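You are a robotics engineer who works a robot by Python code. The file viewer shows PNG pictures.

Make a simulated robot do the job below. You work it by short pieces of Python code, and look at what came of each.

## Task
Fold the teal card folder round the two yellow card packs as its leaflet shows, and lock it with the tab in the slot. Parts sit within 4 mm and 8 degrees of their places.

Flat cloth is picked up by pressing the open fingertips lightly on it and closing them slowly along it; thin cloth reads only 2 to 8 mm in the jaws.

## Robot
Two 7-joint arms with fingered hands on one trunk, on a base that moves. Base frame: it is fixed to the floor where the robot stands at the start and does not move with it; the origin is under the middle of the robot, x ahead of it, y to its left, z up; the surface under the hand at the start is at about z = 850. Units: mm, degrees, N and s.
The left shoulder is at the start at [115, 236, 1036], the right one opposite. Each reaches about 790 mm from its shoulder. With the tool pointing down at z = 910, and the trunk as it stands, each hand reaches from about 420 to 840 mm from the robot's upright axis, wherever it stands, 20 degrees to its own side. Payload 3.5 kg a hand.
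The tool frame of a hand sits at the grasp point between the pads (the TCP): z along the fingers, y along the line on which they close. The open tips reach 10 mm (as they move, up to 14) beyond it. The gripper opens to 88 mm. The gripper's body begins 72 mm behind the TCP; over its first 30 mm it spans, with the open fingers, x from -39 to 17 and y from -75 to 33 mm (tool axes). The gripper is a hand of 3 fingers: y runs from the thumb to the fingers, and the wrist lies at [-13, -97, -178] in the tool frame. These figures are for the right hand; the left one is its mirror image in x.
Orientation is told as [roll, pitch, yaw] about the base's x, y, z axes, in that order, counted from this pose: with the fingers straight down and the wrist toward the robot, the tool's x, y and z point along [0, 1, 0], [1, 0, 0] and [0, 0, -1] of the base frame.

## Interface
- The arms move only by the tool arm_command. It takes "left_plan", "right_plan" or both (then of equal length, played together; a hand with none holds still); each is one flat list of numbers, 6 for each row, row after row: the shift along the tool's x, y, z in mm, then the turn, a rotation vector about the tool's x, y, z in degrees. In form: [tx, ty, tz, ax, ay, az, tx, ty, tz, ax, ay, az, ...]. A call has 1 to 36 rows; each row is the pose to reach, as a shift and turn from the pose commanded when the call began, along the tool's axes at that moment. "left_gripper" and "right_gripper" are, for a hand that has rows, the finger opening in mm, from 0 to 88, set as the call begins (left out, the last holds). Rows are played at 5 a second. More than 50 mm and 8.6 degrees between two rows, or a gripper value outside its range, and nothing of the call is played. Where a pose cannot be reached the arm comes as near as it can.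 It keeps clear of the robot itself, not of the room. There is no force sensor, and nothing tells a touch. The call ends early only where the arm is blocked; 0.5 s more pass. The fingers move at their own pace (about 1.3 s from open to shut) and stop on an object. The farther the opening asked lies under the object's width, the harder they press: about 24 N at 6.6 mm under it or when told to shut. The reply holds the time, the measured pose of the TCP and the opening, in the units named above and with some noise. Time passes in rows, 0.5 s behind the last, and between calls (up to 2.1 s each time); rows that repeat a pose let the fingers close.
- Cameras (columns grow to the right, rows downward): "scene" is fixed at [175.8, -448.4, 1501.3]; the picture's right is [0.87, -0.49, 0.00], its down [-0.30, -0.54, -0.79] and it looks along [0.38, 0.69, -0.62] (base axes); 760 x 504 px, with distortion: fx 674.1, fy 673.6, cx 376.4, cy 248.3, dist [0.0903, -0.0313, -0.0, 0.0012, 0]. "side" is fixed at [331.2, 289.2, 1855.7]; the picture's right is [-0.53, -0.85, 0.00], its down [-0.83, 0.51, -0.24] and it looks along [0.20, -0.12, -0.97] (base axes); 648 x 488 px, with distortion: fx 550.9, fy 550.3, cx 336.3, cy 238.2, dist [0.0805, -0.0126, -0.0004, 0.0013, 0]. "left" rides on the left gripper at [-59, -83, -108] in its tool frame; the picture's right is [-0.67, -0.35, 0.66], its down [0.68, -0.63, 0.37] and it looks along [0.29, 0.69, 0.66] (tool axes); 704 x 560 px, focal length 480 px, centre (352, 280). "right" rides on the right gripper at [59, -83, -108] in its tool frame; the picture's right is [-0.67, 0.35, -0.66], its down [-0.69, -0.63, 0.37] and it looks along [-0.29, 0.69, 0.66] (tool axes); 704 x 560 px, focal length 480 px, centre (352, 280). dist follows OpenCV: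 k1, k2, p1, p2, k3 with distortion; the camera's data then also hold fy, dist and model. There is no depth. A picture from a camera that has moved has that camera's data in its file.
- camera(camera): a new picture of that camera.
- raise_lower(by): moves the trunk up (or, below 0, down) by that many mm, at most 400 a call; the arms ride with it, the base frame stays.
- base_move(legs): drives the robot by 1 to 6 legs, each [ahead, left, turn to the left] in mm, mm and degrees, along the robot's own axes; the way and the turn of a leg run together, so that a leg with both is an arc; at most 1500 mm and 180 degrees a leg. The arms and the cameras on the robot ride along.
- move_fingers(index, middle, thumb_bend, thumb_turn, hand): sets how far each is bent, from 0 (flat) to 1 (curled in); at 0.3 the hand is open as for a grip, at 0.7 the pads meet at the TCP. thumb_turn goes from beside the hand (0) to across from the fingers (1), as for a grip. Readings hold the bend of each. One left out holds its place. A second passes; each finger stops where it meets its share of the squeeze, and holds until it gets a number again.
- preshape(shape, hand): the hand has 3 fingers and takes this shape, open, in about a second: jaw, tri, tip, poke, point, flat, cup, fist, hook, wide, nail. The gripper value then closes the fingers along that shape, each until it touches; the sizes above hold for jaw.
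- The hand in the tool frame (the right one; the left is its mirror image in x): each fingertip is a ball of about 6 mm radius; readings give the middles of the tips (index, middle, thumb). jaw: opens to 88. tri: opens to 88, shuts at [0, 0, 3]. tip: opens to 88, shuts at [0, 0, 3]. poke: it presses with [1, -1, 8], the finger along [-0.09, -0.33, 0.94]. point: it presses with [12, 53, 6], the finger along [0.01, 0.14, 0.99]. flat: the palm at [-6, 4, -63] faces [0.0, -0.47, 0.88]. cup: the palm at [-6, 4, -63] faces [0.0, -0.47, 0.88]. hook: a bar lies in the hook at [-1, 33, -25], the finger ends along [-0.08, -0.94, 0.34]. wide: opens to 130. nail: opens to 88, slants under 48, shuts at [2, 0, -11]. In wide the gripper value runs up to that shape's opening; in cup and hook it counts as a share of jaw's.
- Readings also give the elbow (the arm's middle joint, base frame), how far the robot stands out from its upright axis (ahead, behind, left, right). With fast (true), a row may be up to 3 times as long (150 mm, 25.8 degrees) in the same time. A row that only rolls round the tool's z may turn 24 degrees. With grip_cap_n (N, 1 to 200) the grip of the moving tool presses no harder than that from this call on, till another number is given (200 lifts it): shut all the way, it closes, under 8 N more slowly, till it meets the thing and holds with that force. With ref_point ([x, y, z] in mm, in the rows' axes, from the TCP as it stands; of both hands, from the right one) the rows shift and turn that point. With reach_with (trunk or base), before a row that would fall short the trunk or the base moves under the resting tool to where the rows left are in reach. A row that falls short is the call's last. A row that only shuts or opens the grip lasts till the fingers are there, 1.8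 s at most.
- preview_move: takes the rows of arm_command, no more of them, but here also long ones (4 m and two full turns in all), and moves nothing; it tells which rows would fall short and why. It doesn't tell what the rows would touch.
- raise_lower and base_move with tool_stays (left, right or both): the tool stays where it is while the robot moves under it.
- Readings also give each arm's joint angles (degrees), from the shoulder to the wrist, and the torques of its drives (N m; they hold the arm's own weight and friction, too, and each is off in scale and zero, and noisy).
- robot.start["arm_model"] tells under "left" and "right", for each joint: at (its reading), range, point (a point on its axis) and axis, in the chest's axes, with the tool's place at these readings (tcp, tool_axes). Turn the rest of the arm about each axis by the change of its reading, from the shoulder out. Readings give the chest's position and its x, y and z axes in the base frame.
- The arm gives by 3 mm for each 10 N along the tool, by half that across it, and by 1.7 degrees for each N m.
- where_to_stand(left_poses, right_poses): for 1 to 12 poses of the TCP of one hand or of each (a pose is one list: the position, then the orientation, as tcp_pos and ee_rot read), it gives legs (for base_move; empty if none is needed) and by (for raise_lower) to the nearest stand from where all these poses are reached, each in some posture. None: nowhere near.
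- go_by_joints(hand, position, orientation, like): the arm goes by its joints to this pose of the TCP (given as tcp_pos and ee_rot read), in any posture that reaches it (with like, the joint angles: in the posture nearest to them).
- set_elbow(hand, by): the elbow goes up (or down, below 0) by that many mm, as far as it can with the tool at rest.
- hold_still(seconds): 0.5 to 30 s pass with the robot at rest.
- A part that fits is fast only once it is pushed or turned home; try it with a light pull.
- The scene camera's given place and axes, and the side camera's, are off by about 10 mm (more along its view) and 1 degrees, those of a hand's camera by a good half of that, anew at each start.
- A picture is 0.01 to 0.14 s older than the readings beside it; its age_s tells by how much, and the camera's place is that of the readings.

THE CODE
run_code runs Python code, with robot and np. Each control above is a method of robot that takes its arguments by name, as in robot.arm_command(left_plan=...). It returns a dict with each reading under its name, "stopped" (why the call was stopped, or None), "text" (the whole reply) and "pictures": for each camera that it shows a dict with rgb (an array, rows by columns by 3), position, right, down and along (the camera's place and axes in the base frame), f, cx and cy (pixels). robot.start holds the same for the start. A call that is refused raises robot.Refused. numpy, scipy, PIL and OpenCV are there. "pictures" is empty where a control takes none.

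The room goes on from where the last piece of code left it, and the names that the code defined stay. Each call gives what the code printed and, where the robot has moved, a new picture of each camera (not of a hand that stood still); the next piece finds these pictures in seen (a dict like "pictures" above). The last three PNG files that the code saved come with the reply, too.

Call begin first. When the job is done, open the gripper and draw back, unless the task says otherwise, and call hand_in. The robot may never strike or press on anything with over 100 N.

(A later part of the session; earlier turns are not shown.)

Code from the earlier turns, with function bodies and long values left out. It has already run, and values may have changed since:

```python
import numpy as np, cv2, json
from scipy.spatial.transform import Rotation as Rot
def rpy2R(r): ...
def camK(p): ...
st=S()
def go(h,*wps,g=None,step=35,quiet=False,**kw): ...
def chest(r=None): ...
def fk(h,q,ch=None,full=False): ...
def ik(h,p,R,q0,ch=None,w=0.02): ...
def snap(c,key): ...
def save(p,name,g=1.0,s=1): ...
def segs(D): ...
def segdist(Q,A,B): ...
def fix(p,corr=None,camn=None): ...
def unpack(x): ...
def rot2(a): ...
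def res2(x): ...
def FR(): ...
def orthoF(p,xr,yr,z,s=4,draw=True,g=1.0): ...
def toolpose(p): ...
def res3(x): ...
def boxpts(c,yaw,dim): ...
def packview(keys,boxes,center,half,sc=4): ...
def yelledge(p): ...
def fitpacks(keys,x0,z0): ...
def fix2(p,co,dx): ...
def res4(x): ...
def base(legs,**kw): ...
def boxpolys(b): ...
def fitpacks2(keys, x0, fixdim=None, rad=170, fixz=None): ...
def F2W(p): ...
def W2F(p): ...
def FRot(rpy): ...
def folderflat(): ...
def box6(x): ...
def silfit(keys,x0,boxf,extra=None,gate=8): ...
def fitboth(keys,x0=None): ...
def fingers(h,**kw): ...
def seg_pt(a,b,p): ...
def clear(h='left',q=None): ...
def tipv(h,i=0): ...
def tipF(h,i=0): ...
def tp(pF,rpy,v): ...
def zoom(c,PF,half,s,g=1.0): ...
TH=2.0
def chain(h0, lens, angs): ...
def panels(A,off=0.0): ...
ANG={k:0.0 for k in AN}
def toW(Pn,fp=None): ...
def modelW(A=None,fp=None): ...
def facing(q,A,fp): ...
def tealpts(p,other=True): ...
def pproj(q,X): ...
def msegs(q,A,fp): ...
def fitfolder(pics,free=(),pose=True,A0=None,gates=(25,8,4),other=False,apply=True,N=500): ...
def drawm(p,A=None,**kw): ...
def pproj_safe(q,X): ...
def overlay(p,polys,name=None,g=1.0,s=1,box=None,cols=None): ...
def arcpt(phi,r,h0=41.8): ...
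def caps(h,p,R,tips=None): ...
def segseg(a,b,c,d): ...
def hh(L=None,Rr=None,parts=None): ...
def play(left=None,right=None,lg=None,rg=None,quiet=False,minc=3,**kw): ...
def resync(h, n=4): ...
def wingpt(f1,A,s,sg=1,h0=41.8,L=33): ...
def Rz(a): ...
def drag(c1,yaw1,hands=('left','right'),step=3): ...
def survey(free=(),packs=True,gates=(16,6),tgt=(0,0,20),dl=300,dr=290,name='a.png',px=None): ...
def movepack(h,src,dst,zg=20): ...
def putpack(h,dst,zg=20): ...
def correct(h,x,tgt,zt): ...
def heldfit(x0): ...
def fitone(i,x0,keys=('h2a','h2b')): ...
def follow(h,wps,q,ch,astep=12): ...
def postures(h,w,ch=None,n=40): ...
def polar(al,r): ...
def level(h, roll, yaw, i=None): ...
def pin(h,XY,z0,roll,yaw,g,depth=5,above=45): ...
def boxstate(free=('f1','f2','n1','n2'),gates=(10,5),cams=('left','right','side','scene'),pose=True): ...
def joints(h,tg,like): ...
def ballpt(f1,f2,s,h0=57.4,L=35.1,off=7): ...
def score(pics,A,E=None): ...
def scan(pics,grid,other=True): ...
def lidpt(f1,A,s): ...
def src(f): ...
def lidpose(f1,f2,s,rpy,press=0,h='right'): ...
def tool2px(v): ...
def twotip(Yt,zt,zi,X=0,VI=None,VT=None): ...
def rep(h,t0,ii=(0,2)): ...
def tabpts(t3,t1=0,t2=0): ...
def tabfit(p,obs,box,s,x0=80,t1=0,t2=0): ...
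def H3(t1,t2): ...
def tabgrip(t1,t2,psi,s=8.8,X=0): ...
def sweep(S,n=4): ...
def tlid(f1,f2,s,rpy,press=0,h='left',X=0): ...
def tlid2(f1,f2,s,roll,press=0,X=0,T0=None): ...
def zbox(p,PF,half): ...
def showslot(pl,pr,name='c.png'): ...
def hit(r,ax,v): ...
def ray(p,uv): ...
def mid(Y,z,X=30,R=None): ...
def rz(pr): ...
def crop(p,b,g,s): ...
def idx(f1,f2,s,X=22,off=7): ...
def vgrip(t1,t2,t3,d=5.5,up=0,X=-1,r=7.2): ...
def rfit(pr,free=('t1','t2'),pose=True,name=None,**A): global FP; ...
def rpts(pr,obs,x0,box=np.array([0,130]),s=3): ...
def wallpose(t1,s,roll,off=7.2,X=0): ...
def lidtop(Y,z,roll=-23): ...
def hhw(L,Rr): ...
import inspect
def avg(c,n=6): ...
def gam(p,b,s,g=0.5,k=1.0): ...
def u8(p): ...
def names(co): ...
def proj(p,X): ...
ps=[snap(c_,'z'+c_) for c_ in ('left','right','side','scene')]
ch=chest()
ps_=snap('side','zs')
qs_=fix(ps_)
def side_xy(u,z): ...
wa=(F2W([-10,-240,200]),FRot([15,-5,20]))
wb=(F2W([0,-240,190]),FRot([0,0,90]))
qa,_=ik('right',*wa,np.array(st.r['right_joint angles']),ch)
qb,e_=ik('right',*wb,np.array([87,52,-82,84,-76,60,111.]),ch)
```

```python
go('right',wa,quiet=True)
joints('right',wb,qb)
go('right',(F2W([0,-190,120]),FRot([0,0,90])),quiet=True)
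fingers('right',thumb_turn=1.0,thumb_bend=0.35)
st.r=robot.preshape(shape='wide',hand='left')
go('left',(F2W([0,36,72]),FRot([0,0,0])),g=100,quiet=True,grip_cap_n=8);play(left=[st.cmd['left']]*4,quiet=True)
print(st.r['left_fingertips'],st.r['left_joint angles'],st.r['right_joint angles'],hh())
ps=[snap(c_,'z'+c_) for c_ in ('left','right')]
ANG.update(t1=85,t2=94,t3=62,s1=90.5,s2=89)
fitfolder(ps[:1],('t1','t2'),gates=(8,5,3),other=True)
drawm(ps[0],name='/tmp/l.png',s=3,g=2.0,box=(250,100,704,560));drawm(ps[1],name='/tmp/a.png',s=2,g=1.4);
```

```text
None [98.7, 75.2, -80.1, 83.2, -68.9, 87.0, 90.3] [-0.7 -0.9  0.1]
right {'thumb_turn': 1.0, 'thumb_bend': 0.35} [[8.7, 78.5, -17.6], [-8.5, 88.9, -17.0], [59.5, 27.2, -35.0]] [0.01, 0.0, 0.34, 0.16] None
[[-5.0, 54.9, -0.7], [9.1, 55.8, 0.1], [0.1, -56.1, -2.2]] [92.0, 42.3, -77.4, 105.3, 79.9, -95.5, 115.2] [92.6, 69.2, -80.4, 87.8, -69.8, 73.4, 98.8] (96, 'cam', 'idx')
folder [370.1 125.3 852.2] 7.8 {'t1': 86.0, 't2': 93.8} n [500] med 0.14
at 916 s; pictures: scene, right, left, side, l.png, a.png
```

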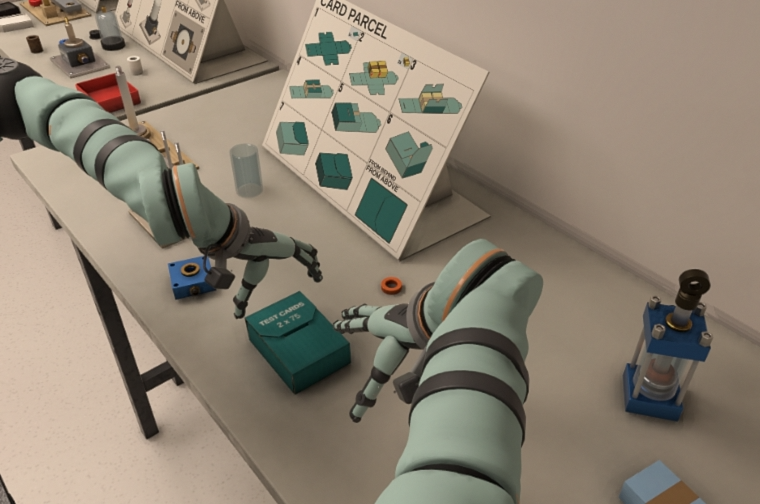

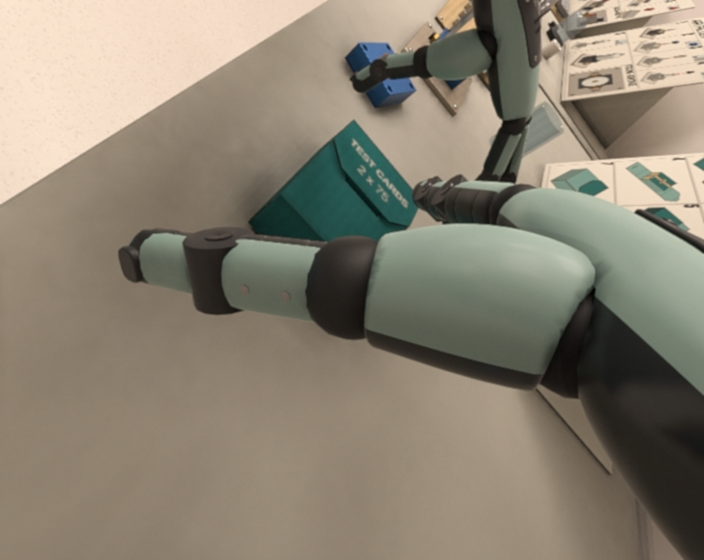

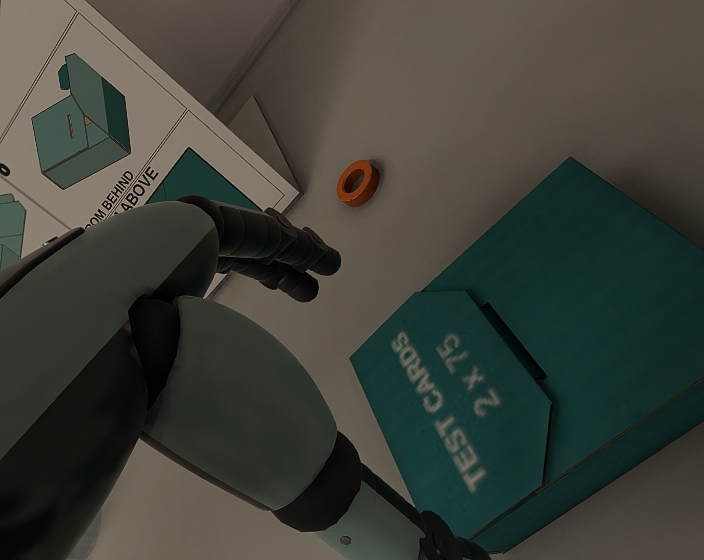

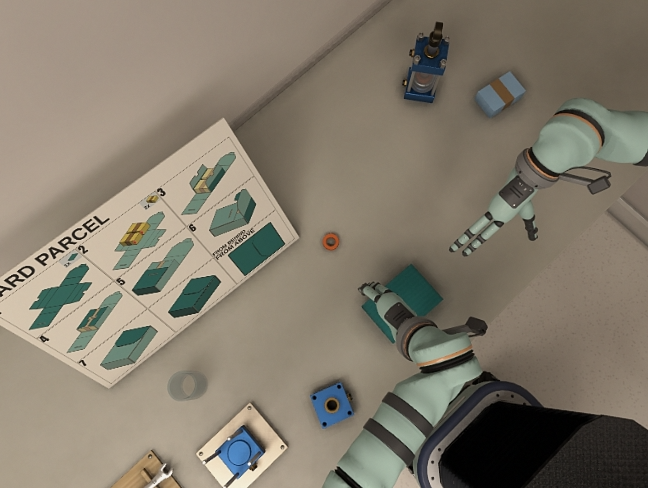

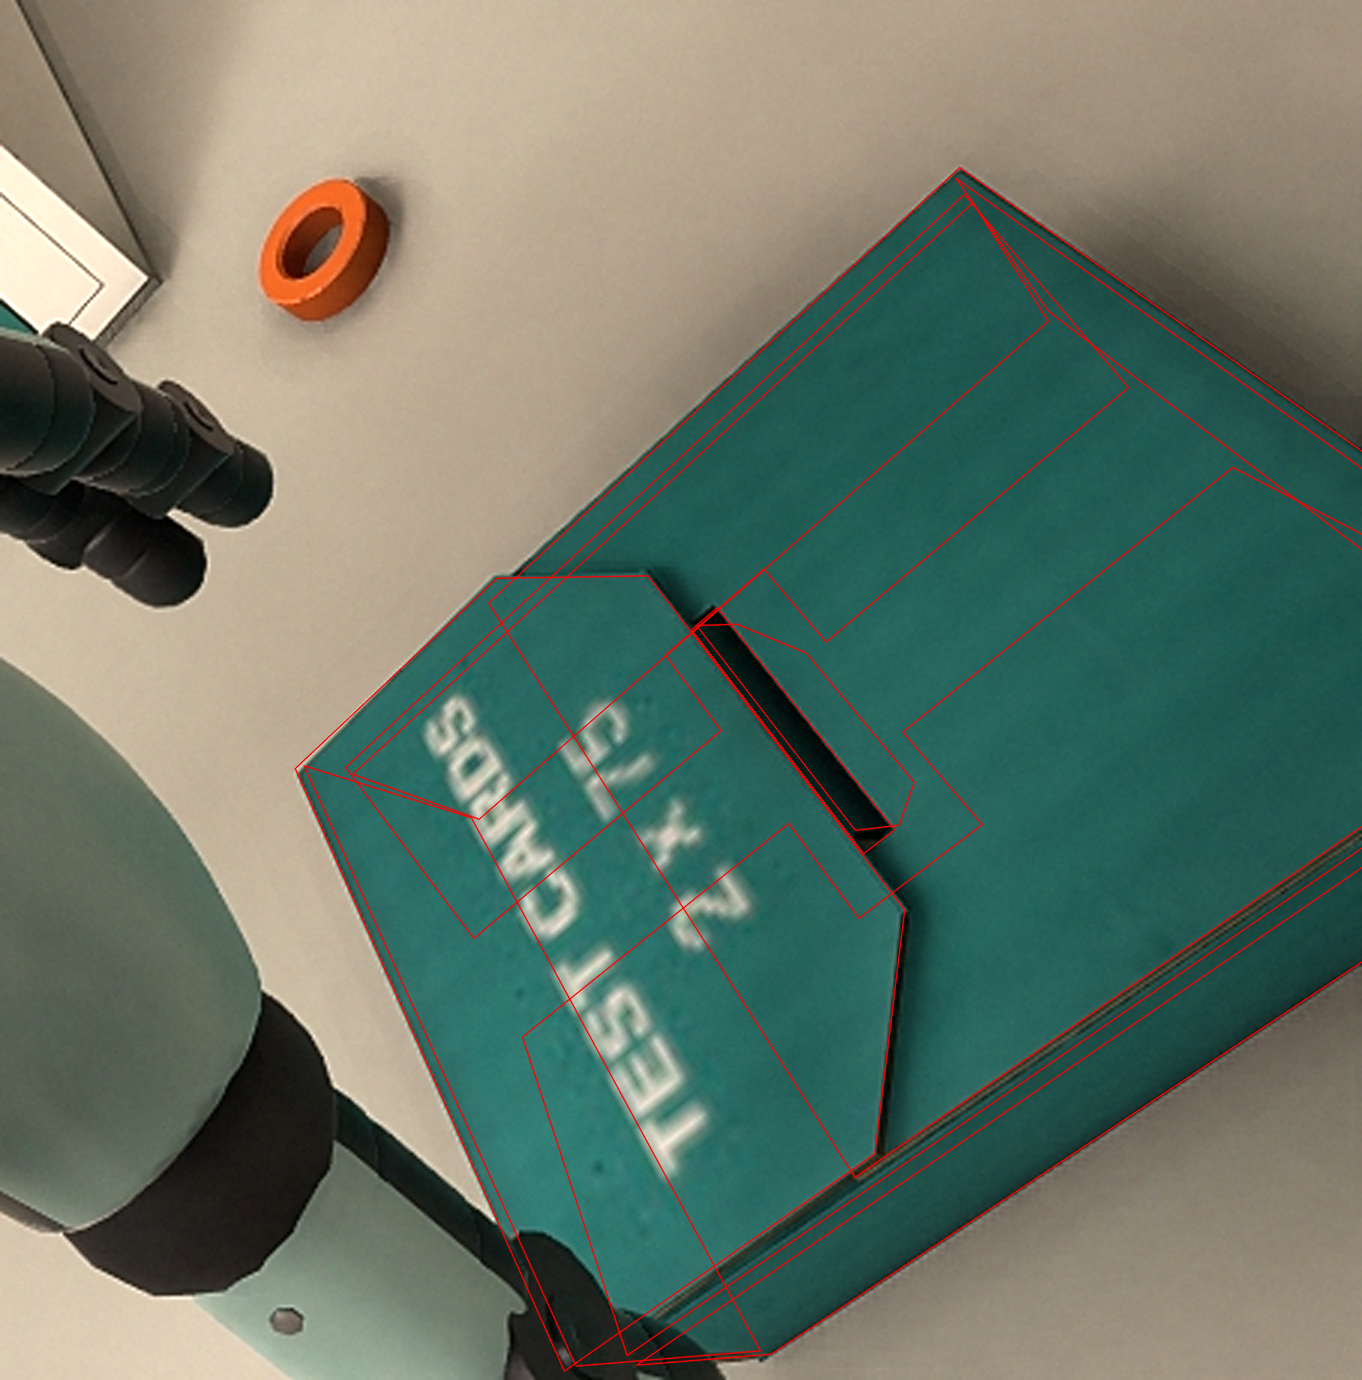

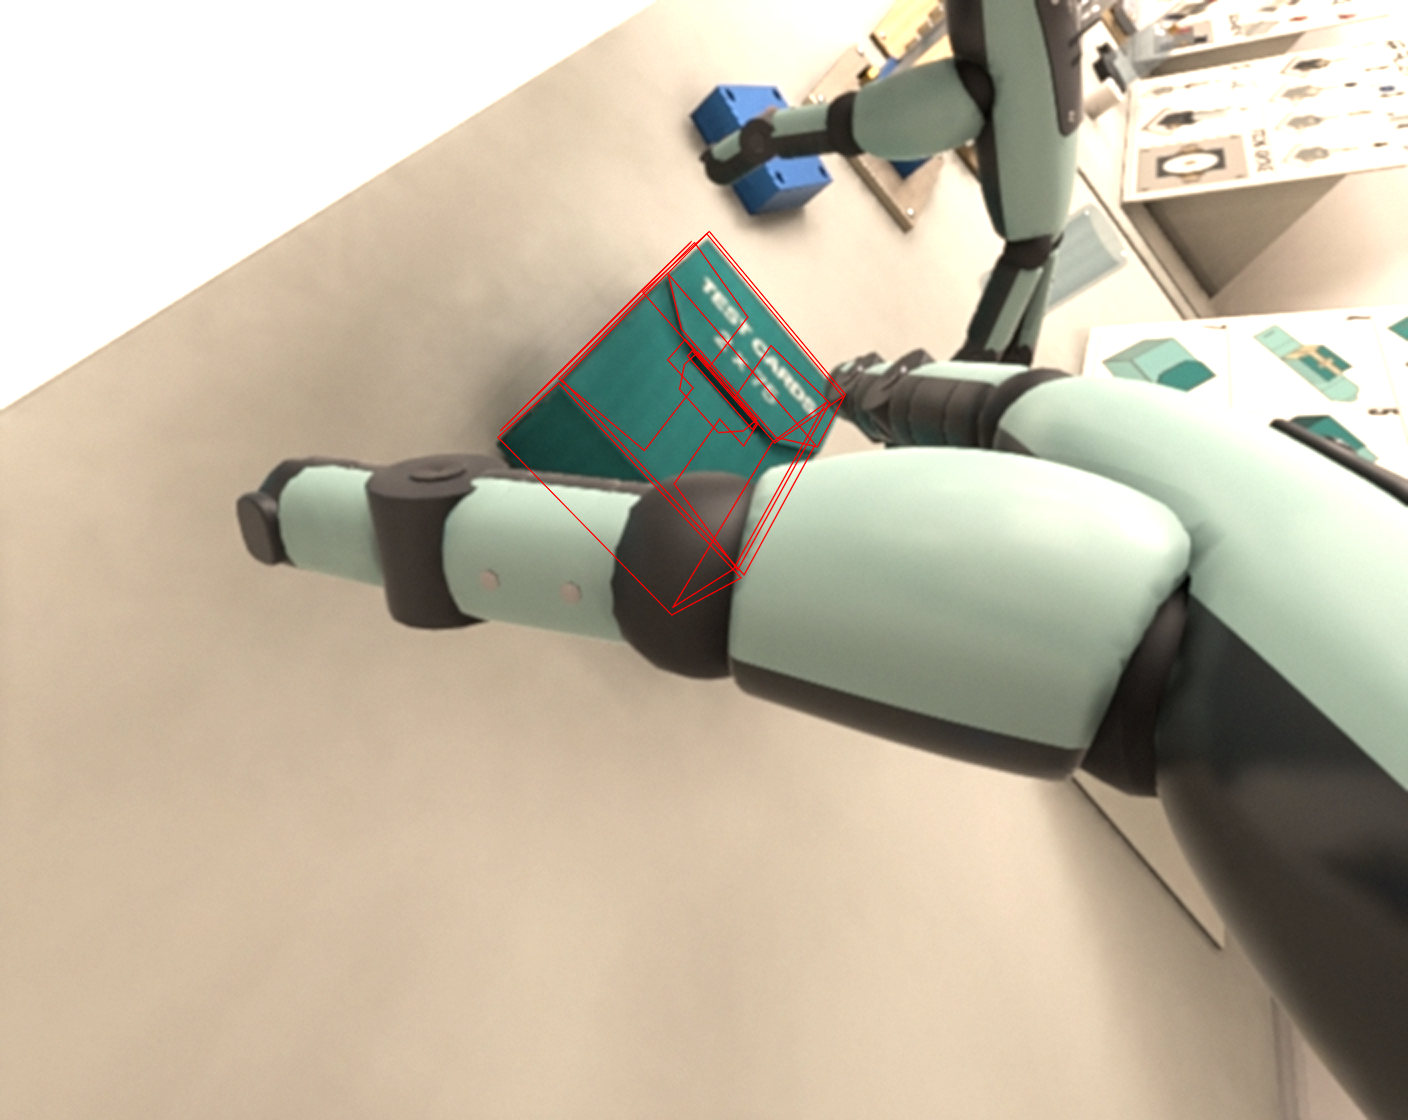

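```python
fingers('right',thumb_turn=1.0,thumb_bend=0.3)
pb=avg('left',6)
save(gam(pb,(460,285,570,400),10,0.5,3.0),'/tmp/l.png')
qf=fix(pb)
for X_ in(-16,16):
  for th in (55,65,75,85,95):
    a_=np.radians(th);P0_=np.array([X_,2,38.]);P1_=P0_+4*np.array([0,-np.cos(a_),-np.sin(a_)])
    d_=(proj(qf,F2W(P1_))-proj(qf,F2W(P0_)))*10;print(X_,th,d_.round(1),round(np.degrees(np.arctan2(d_[1],d_[0])),1))
```

```text
right {'thumb_turn': 1.0, 'thumb_bend': 0.3} [[9.0, 80.4, -19.0], [-8.5, 88.9, -17.0], [49.1, -49.2, -10.5]] [0.0, 0.0, 0.3, 0.59] None
-16 55 [ 98.8 -20.8] -11.9
-16 65 [88.  -6.4] -4.2
-16 75 [74.7  8. ] 6.1
-16 85 [59.2 22.2] 20.5
-16 95 [42.  35.6] 40.3
16 55 [ 90.8 -12.2] -7.7
16 65 [82.7  1.9] 1.3
16 75 [72.1 15.9] 12.4
16 85 [59.5 29.3] 26.3
16 95 [45.  41.9] 42.9
at 918 s; pictures: scene, right, side, l.png
```

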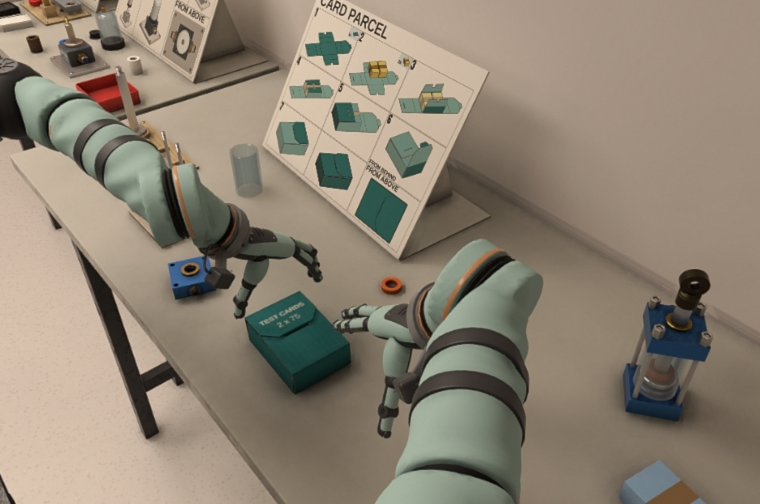

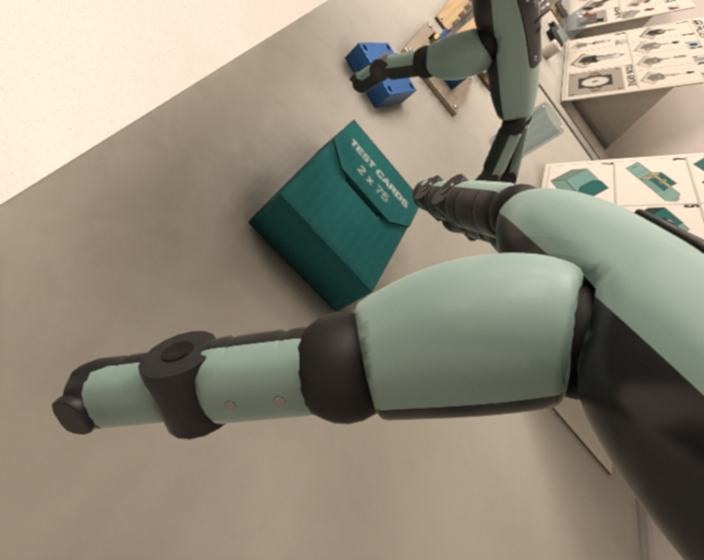

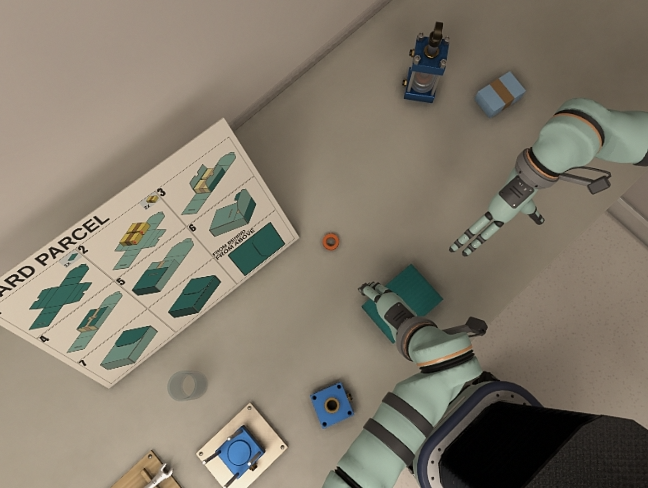

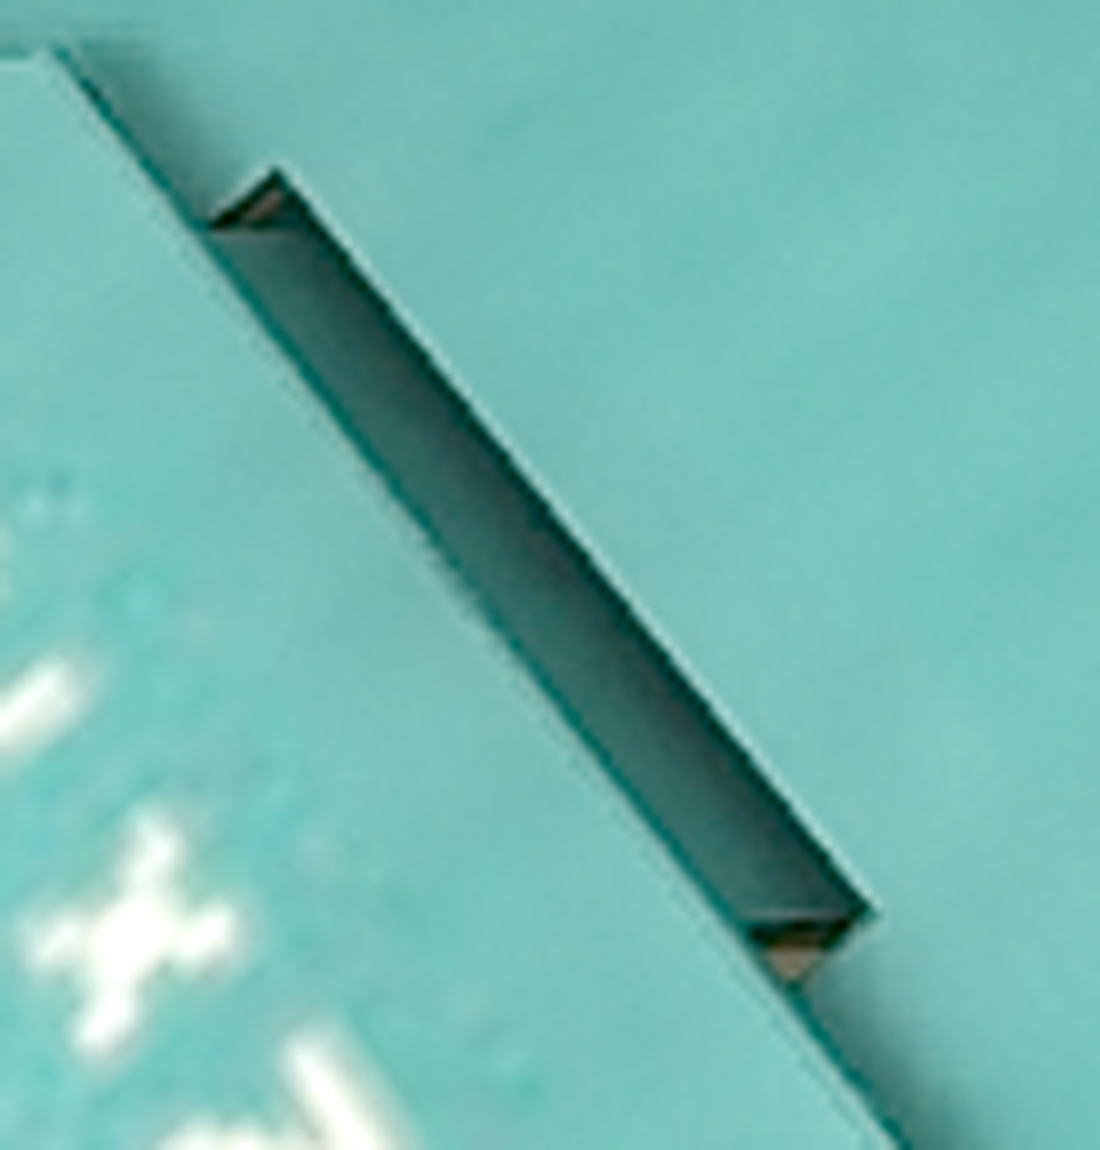

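```python
fingers('right',thumb_turn=1.0,thumb_bend=0.3)
play(left=[st.cmd['left']]*6,lg=83,quiet=True);TS=[]
for _ in range(3): play(left=[st.cmd['left']]*2,quiet=True);TS.append(st.r['left_fingertips'])
TLG=np.mean(TS,0);print(TLG)
VMID=np.array([-8.7,88.5,-16.5])
def rtip(Y_,z_,X_=0,pitch=17): return tp([X_,Y_,z_],[0,pitch,90],VMID)
w_=rtip(-16,41);print([W2F(w_[0]+w_[1]@np.array(t_)).round(1) for t_ in st.r['right_fingertips']],W2F(w_[0]))
print(hh((F2W([0,36,40]),FRot([0,0,0])),rtip(8,41)),hh((F2W([0,36,40]),FRot([0,0,0])),w_))
go('right',rtip(-40,90),rtip(-18,56)+(15,),quiet=True);play(right=[st.cmd['right']]*3,quiet=True)
print(st.r['right_fingertips'],tipF('right',1),st.r['right_joint angles'])
pb=snap('left','zl');pc=snap('right','zr')
def balls(p,h,name=None,**kw):
    cs=[]
    for i in range(3):
        c_=F2W(tipF(h,i));q_=fix(p);v_=c_-q_['position'];v_/=np.linalg.norm(v_);e1=np.cross(v_,[0,0,1]);e1/=np.linalg.norm(e1);e2=np.cross(v_,e1)
        cs.append([c_+6*(np.cos(a)*e1+np.sin(a)*e2) for a in np.linspace(0,6.28,24)])
    return overlay(p,cs,name=name,**kw)
balls(pb,'right','/tmp/l.png',g=2.0,s=3,box=(350,100,704,460));
```

```text
right {'thumb_turn': 1.0, 'thumb_bend': 0.3} [[9.0, 80.4, -19.0], [-8.5, 88.9, -17.0], [14.9, -51.7, -0.3]] [0.0, 0.0, 0.24, 0.89] None
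[[ -4.3  43.3   4. ]
 [  7.9  47.2   3.2]
 [ -0.5 -48.2   2.3]]
[array([-17.7, -23. ,  45.8]), array([ -0.2, -15.5,  41.4]), array([  -8.6, -153.4,   64. ])] [  -8.7 -105.5   51.1]
(24, 'th', 'idx') (45, 'idx', 'mid')
[[9.0, 80.4, -19.0], [-8.5, 88.9, -17.0], [-0.1, -49.6, 1.7]] [ -0.  -17.7  54.6] [100.1, 52.0, -90.2, 88.9, -87.4, 70.2, 124.3]
at 925 s; pictures: scene, right, left, side, l.png
```

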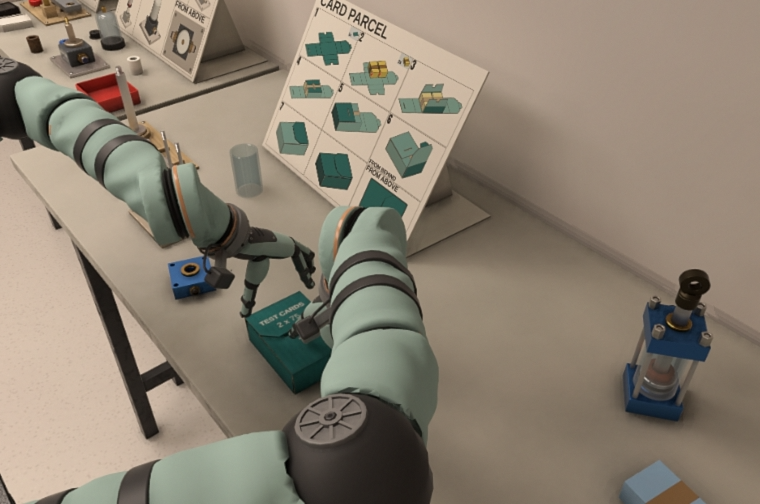

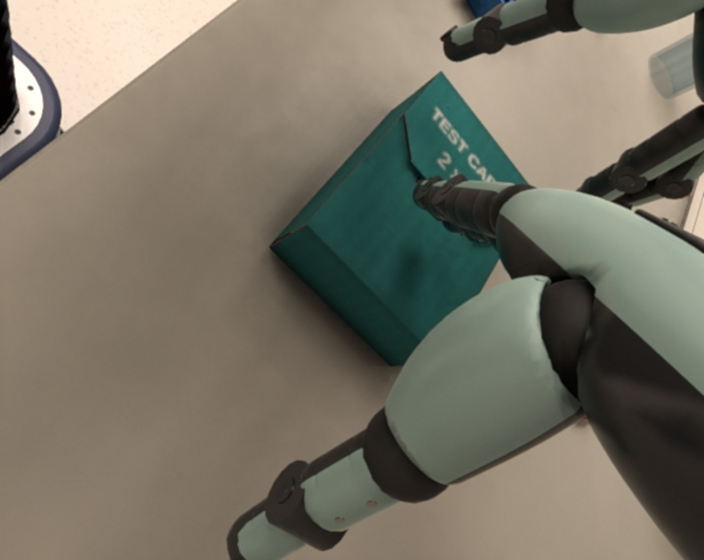

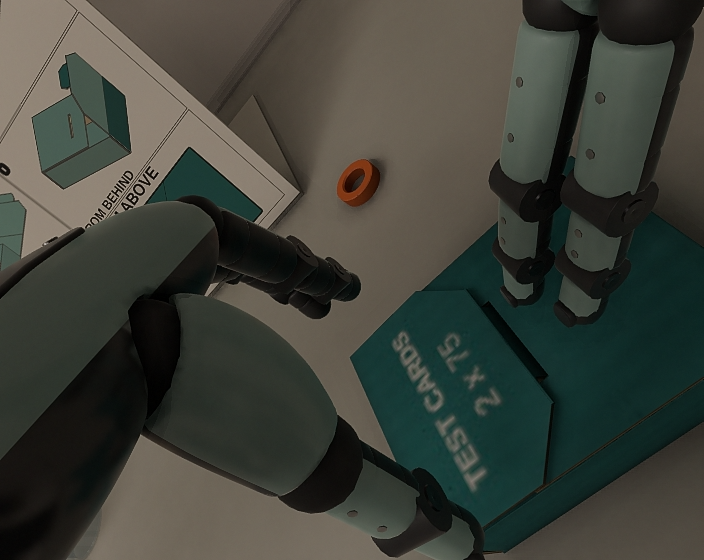

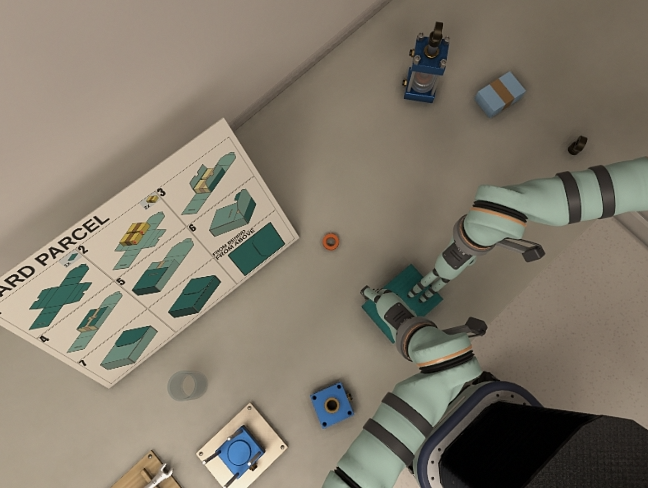

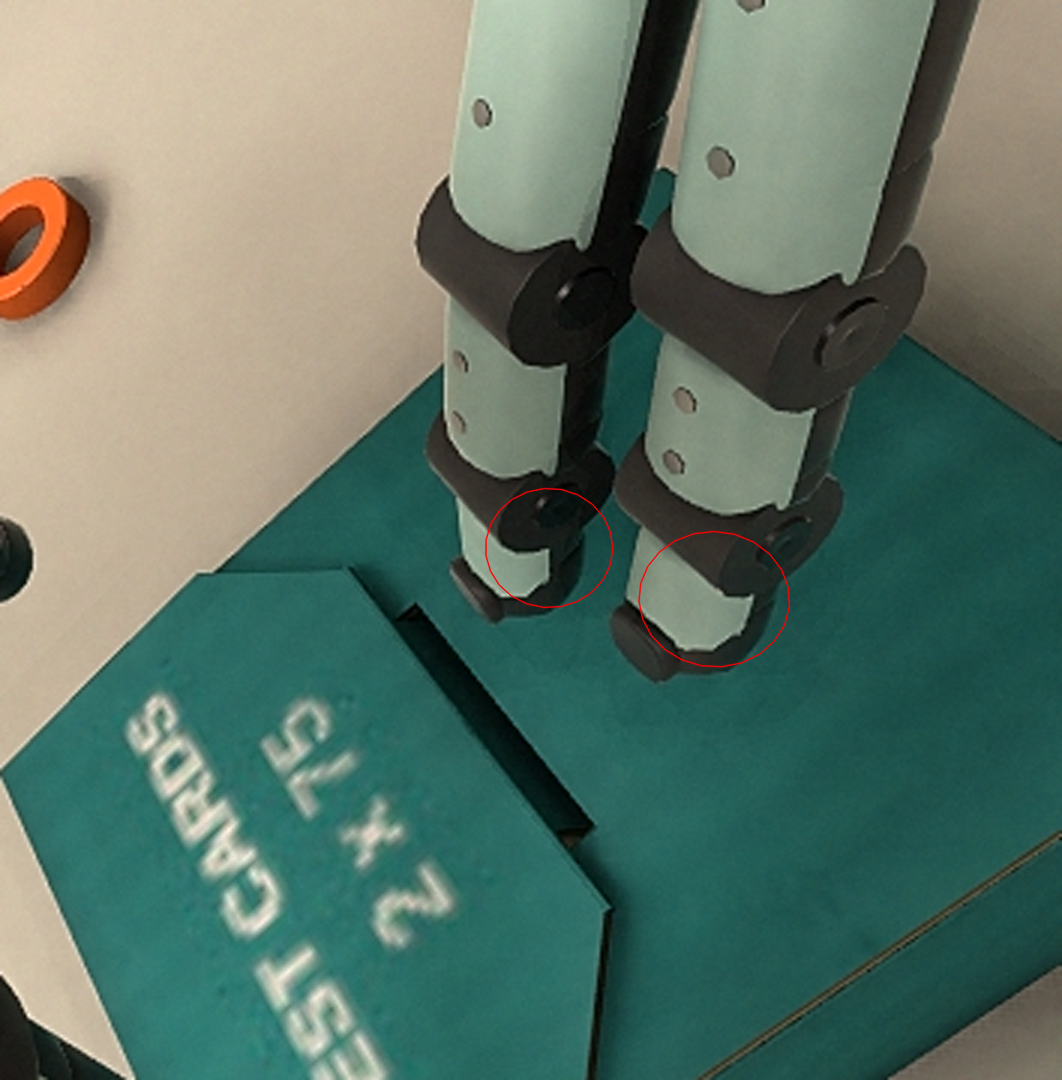

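```python
VMID=np.array([-8.5,88.9,-17.0])
t0R=np.array(st.r['right_joint torques'])
go('right',rtip(-17,45)+(5,),rtip(-17,41.2)+(1.5,),quiet=True);rep('right',t0R,(0,1))
play(left=[st.cmd['left']]*5,lg=96,quiet=True)
TG=np.array([[-4.5,47,3.0],[8.5,47.5,3.2],[-0.3,-48,2.0]])
RG=FRot([0,-0.7,0]);print([(FR().T@RG@t_).round(1) for t_ in TG])
MG=(TG[0]+TG[1])/4+TG[2]/2
G0=tp([0,37,38.2],RG,MG)
t0L=np.array(st.r['left_joint torques'])
go('left',(G0[0]+[0,0,12],G0[1],10),G0+(3,),quiet=True);play(left=[st.cmd['left']]*2,quiet=True);rep('left',t0L,(0,1,2))
pb=snap('left','zl');pc=snap('right','zr')
fitfolder([pb],('t1','t2'),gates=(5,3),other=True,apply=False)
save(pb,'/tmp/l.png',2.0,2);save(crop(pc,(300,20,704,340),1.4,4),'/tmp/a.png')
```

```text
[[-16.2, -24.3, 44.8], [1.3, -16.7, 40.4]] [-0.9 -0.6  0.  -0.  -0.  -0.1 -0. ]
[array([47. , -4.5, -2.4]), array([47.5,  8.5, -2.6]), array([-48. ,  -0.3,  -2.6])]
[[51.3, 32.3, 38.5], [53.8, 45.9, 40.2], [-54.1, 36.2, 41.0]] [0.4 0.1 0.1 0.3 0.  0.  0. ]
folder [370.6 125.4 852.2] 7.5 {'t1': 82.9, 't2': 92.6} n [500] med 0.33
at 930 s; pictures: scene, right, left, side, l.png, a.png
```

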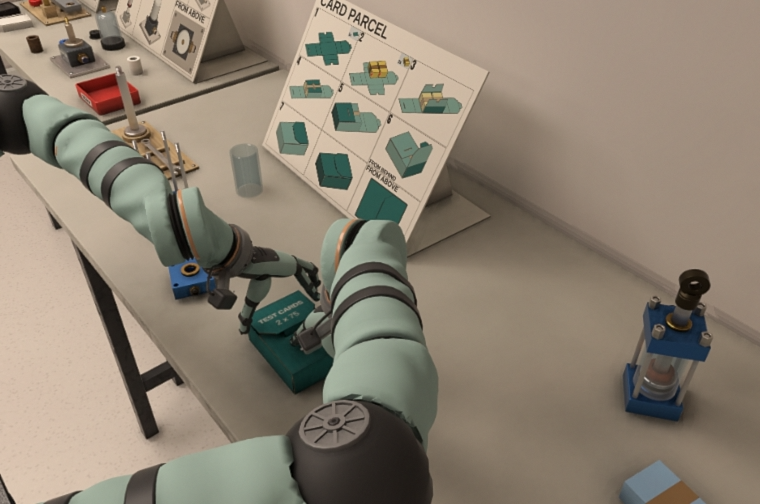

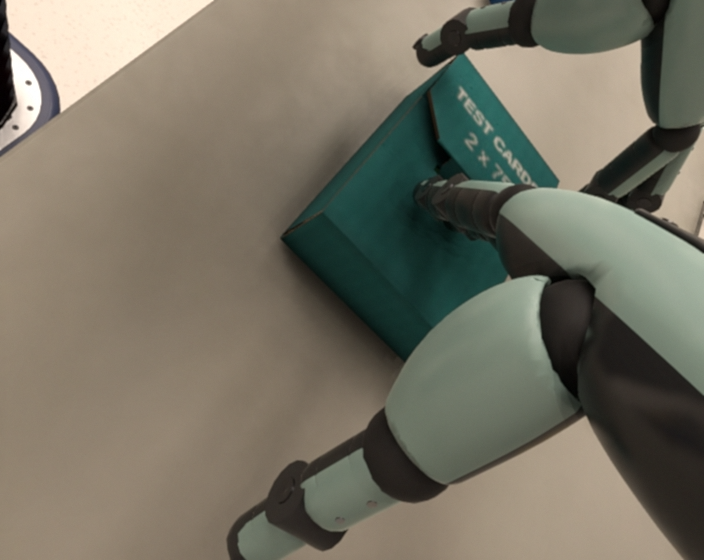

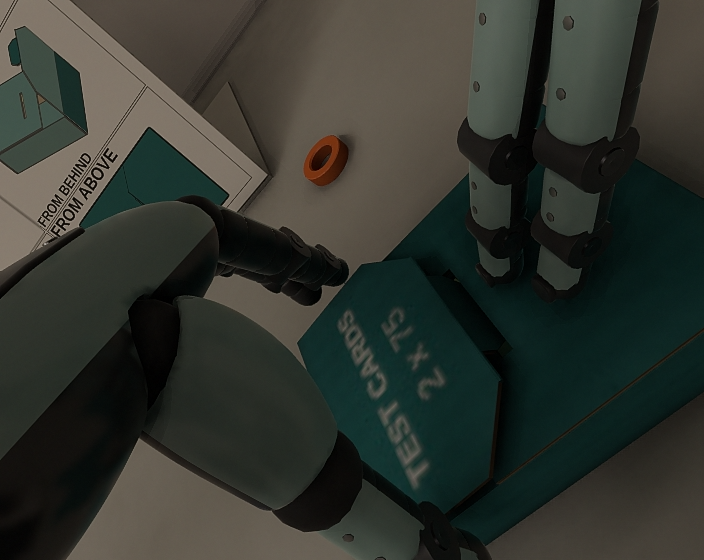

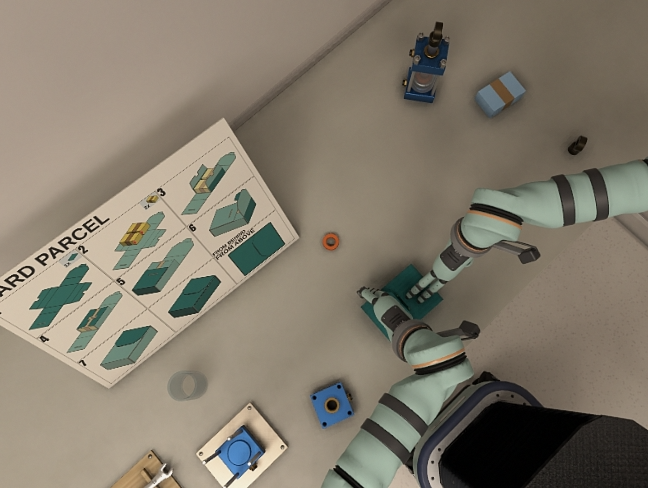

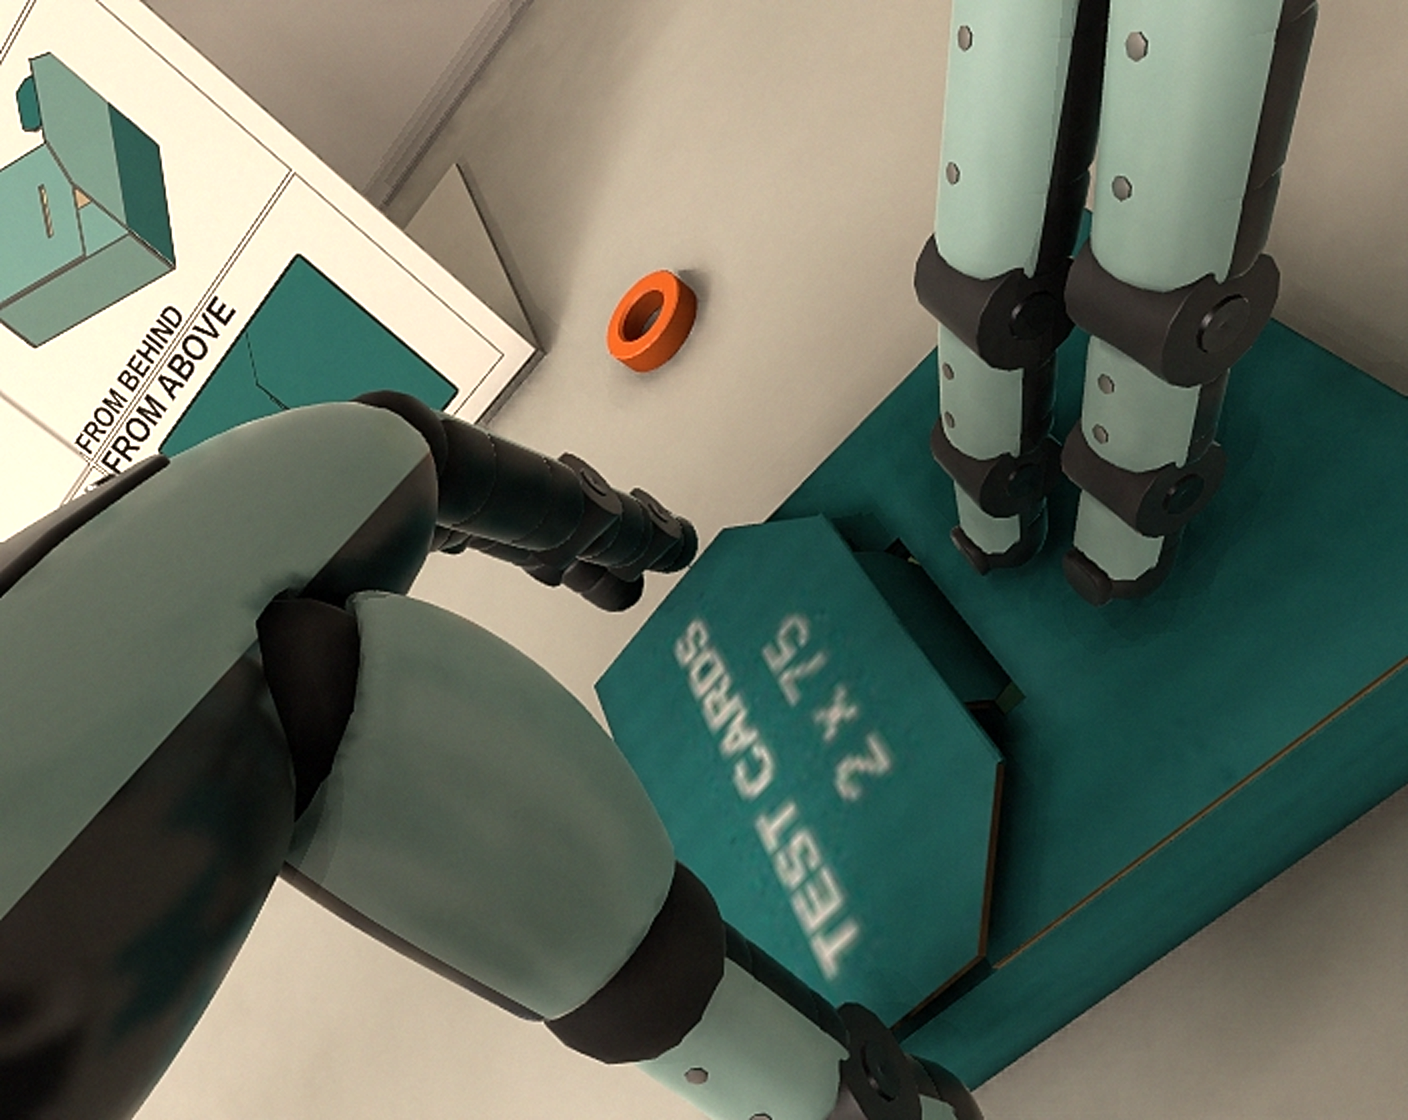

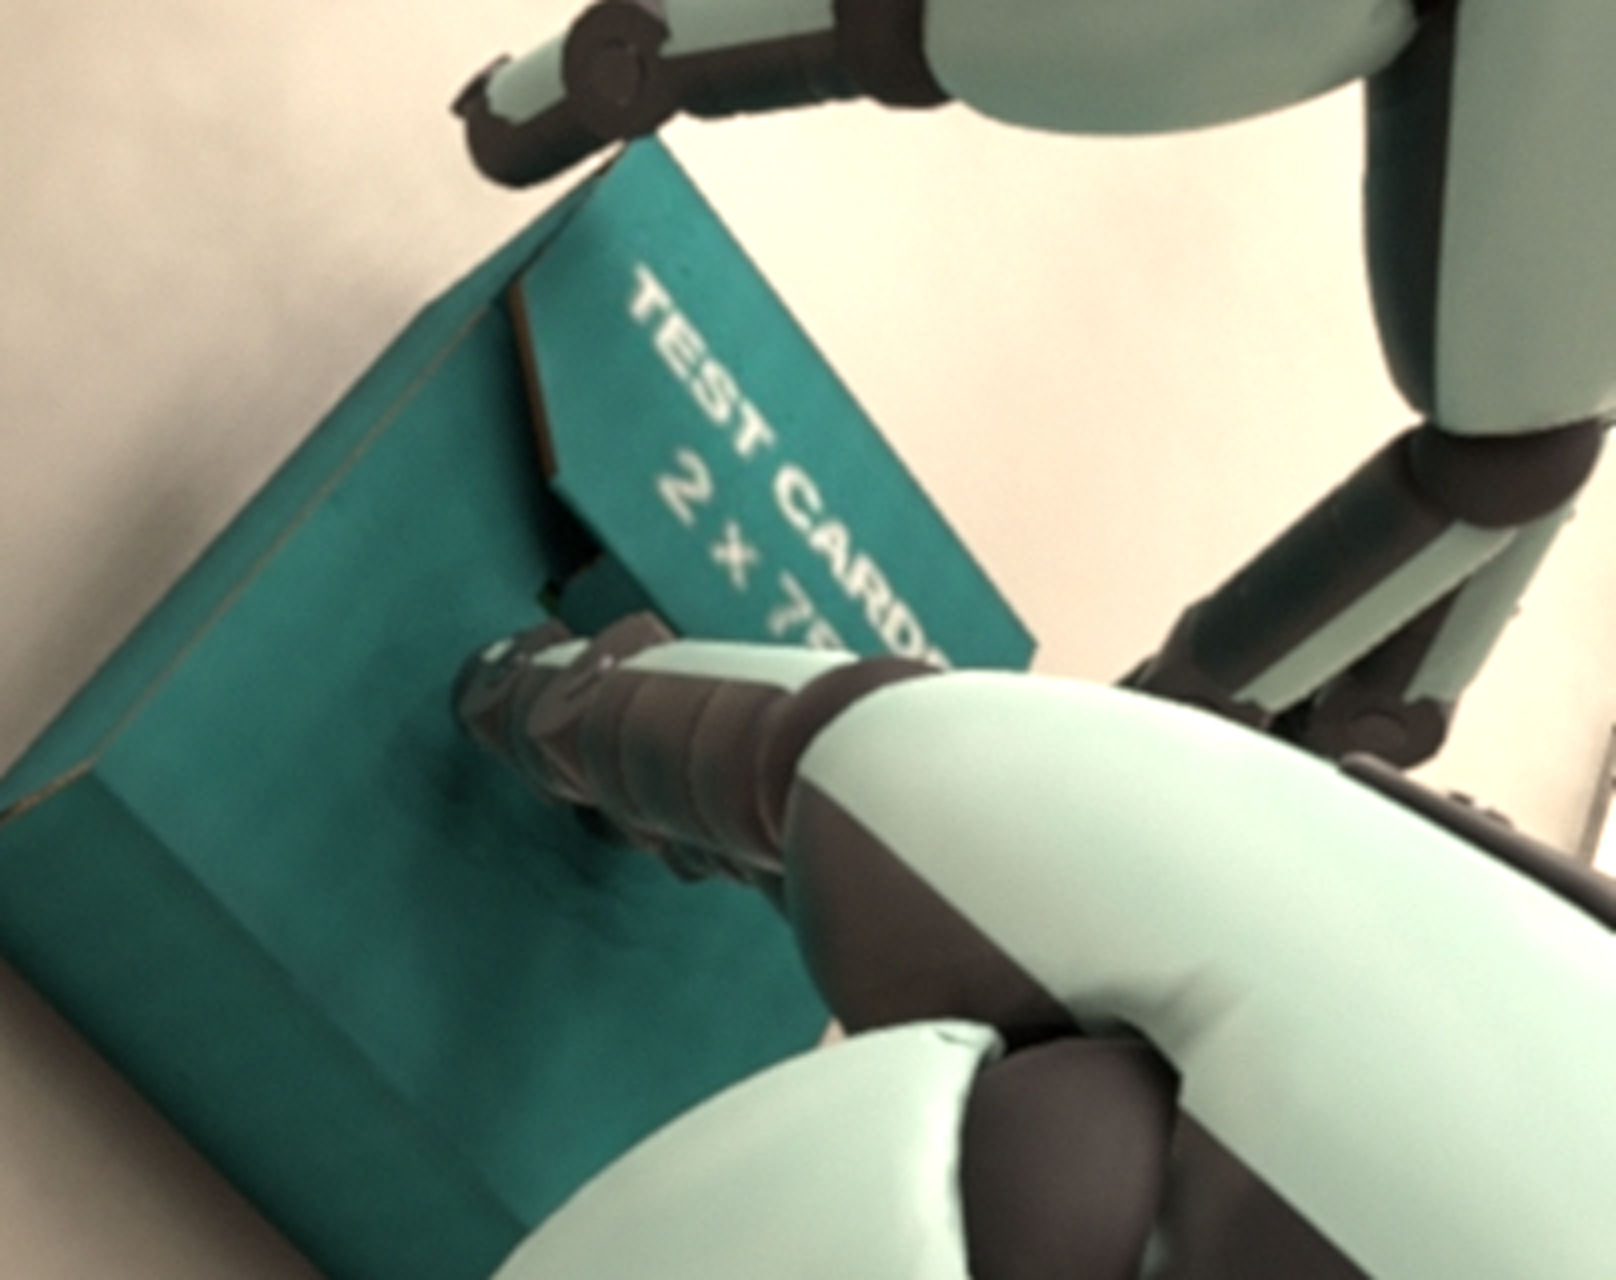

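```python
ANG.update(t1=82.9,t2=92.6)
pb=snap('left','zl');fitfolder([pb],('t1','t2'),gates=(5,3,2),other=True)
def lidgrip(t1,e,s=24,off=0.7,X_=0):
    a1,ee=np.radians([t1,e]);Y_=57.4+38.4*np.cos(a1)-s*np.cos(ee)+off*np.sin(ee);z_=-1+38.4*np.sin(a1)+s*np.sin(ee)+off*np.cos(ee)
    R_=FR()@Rot.from_euler('x',-e,degrees=True).as_matrix()@rpy2R([0,-0.7,0])
    return tp([X_,Y_,z_],R_,MG)
e0=180-ANG['t1']-ANG['t2'];T1=ANG['t1'];print(T1,e0)
go('left',lidgrip(T1,e0)+(1.5,),quiet=True);play(left=[st.cmd['left']]*2,lg=90,quiet=True);rep('left',t0L,(0,1,2))
pb=snap('left','zl');fitfolder([pb],('t1','t2'),gates=(5,3,2),other=True,apply=False)
drawm(pb,name='/tmp/l.png',s=3,g=2.2,box=(250,180,620,560));
pc=snap('right','zr');save(crop(pc,(380,0,704,240),1.4,4),'/tmp/a.png')
```

```text
folder [370.7 125.  852.2] 7.7 {'t1': 82.4, 't2': 92.9} n [500] med 0.26
82.40708557234959 4.716881327037896
[[48.0, 34.0, 41.5], [51.3, 47.8, 42.5], [-52.0, 38.3, 41.7]] [-0.  -0.3  0.   0.3  0.   0.   0. ]
folder [370.3 123.9 852.2] 7.7 {'t1': 82.4, 't2': 93.2} n [500] med 0.24
at 931 s; pictures: scene, left, side, l.png, a.png
```

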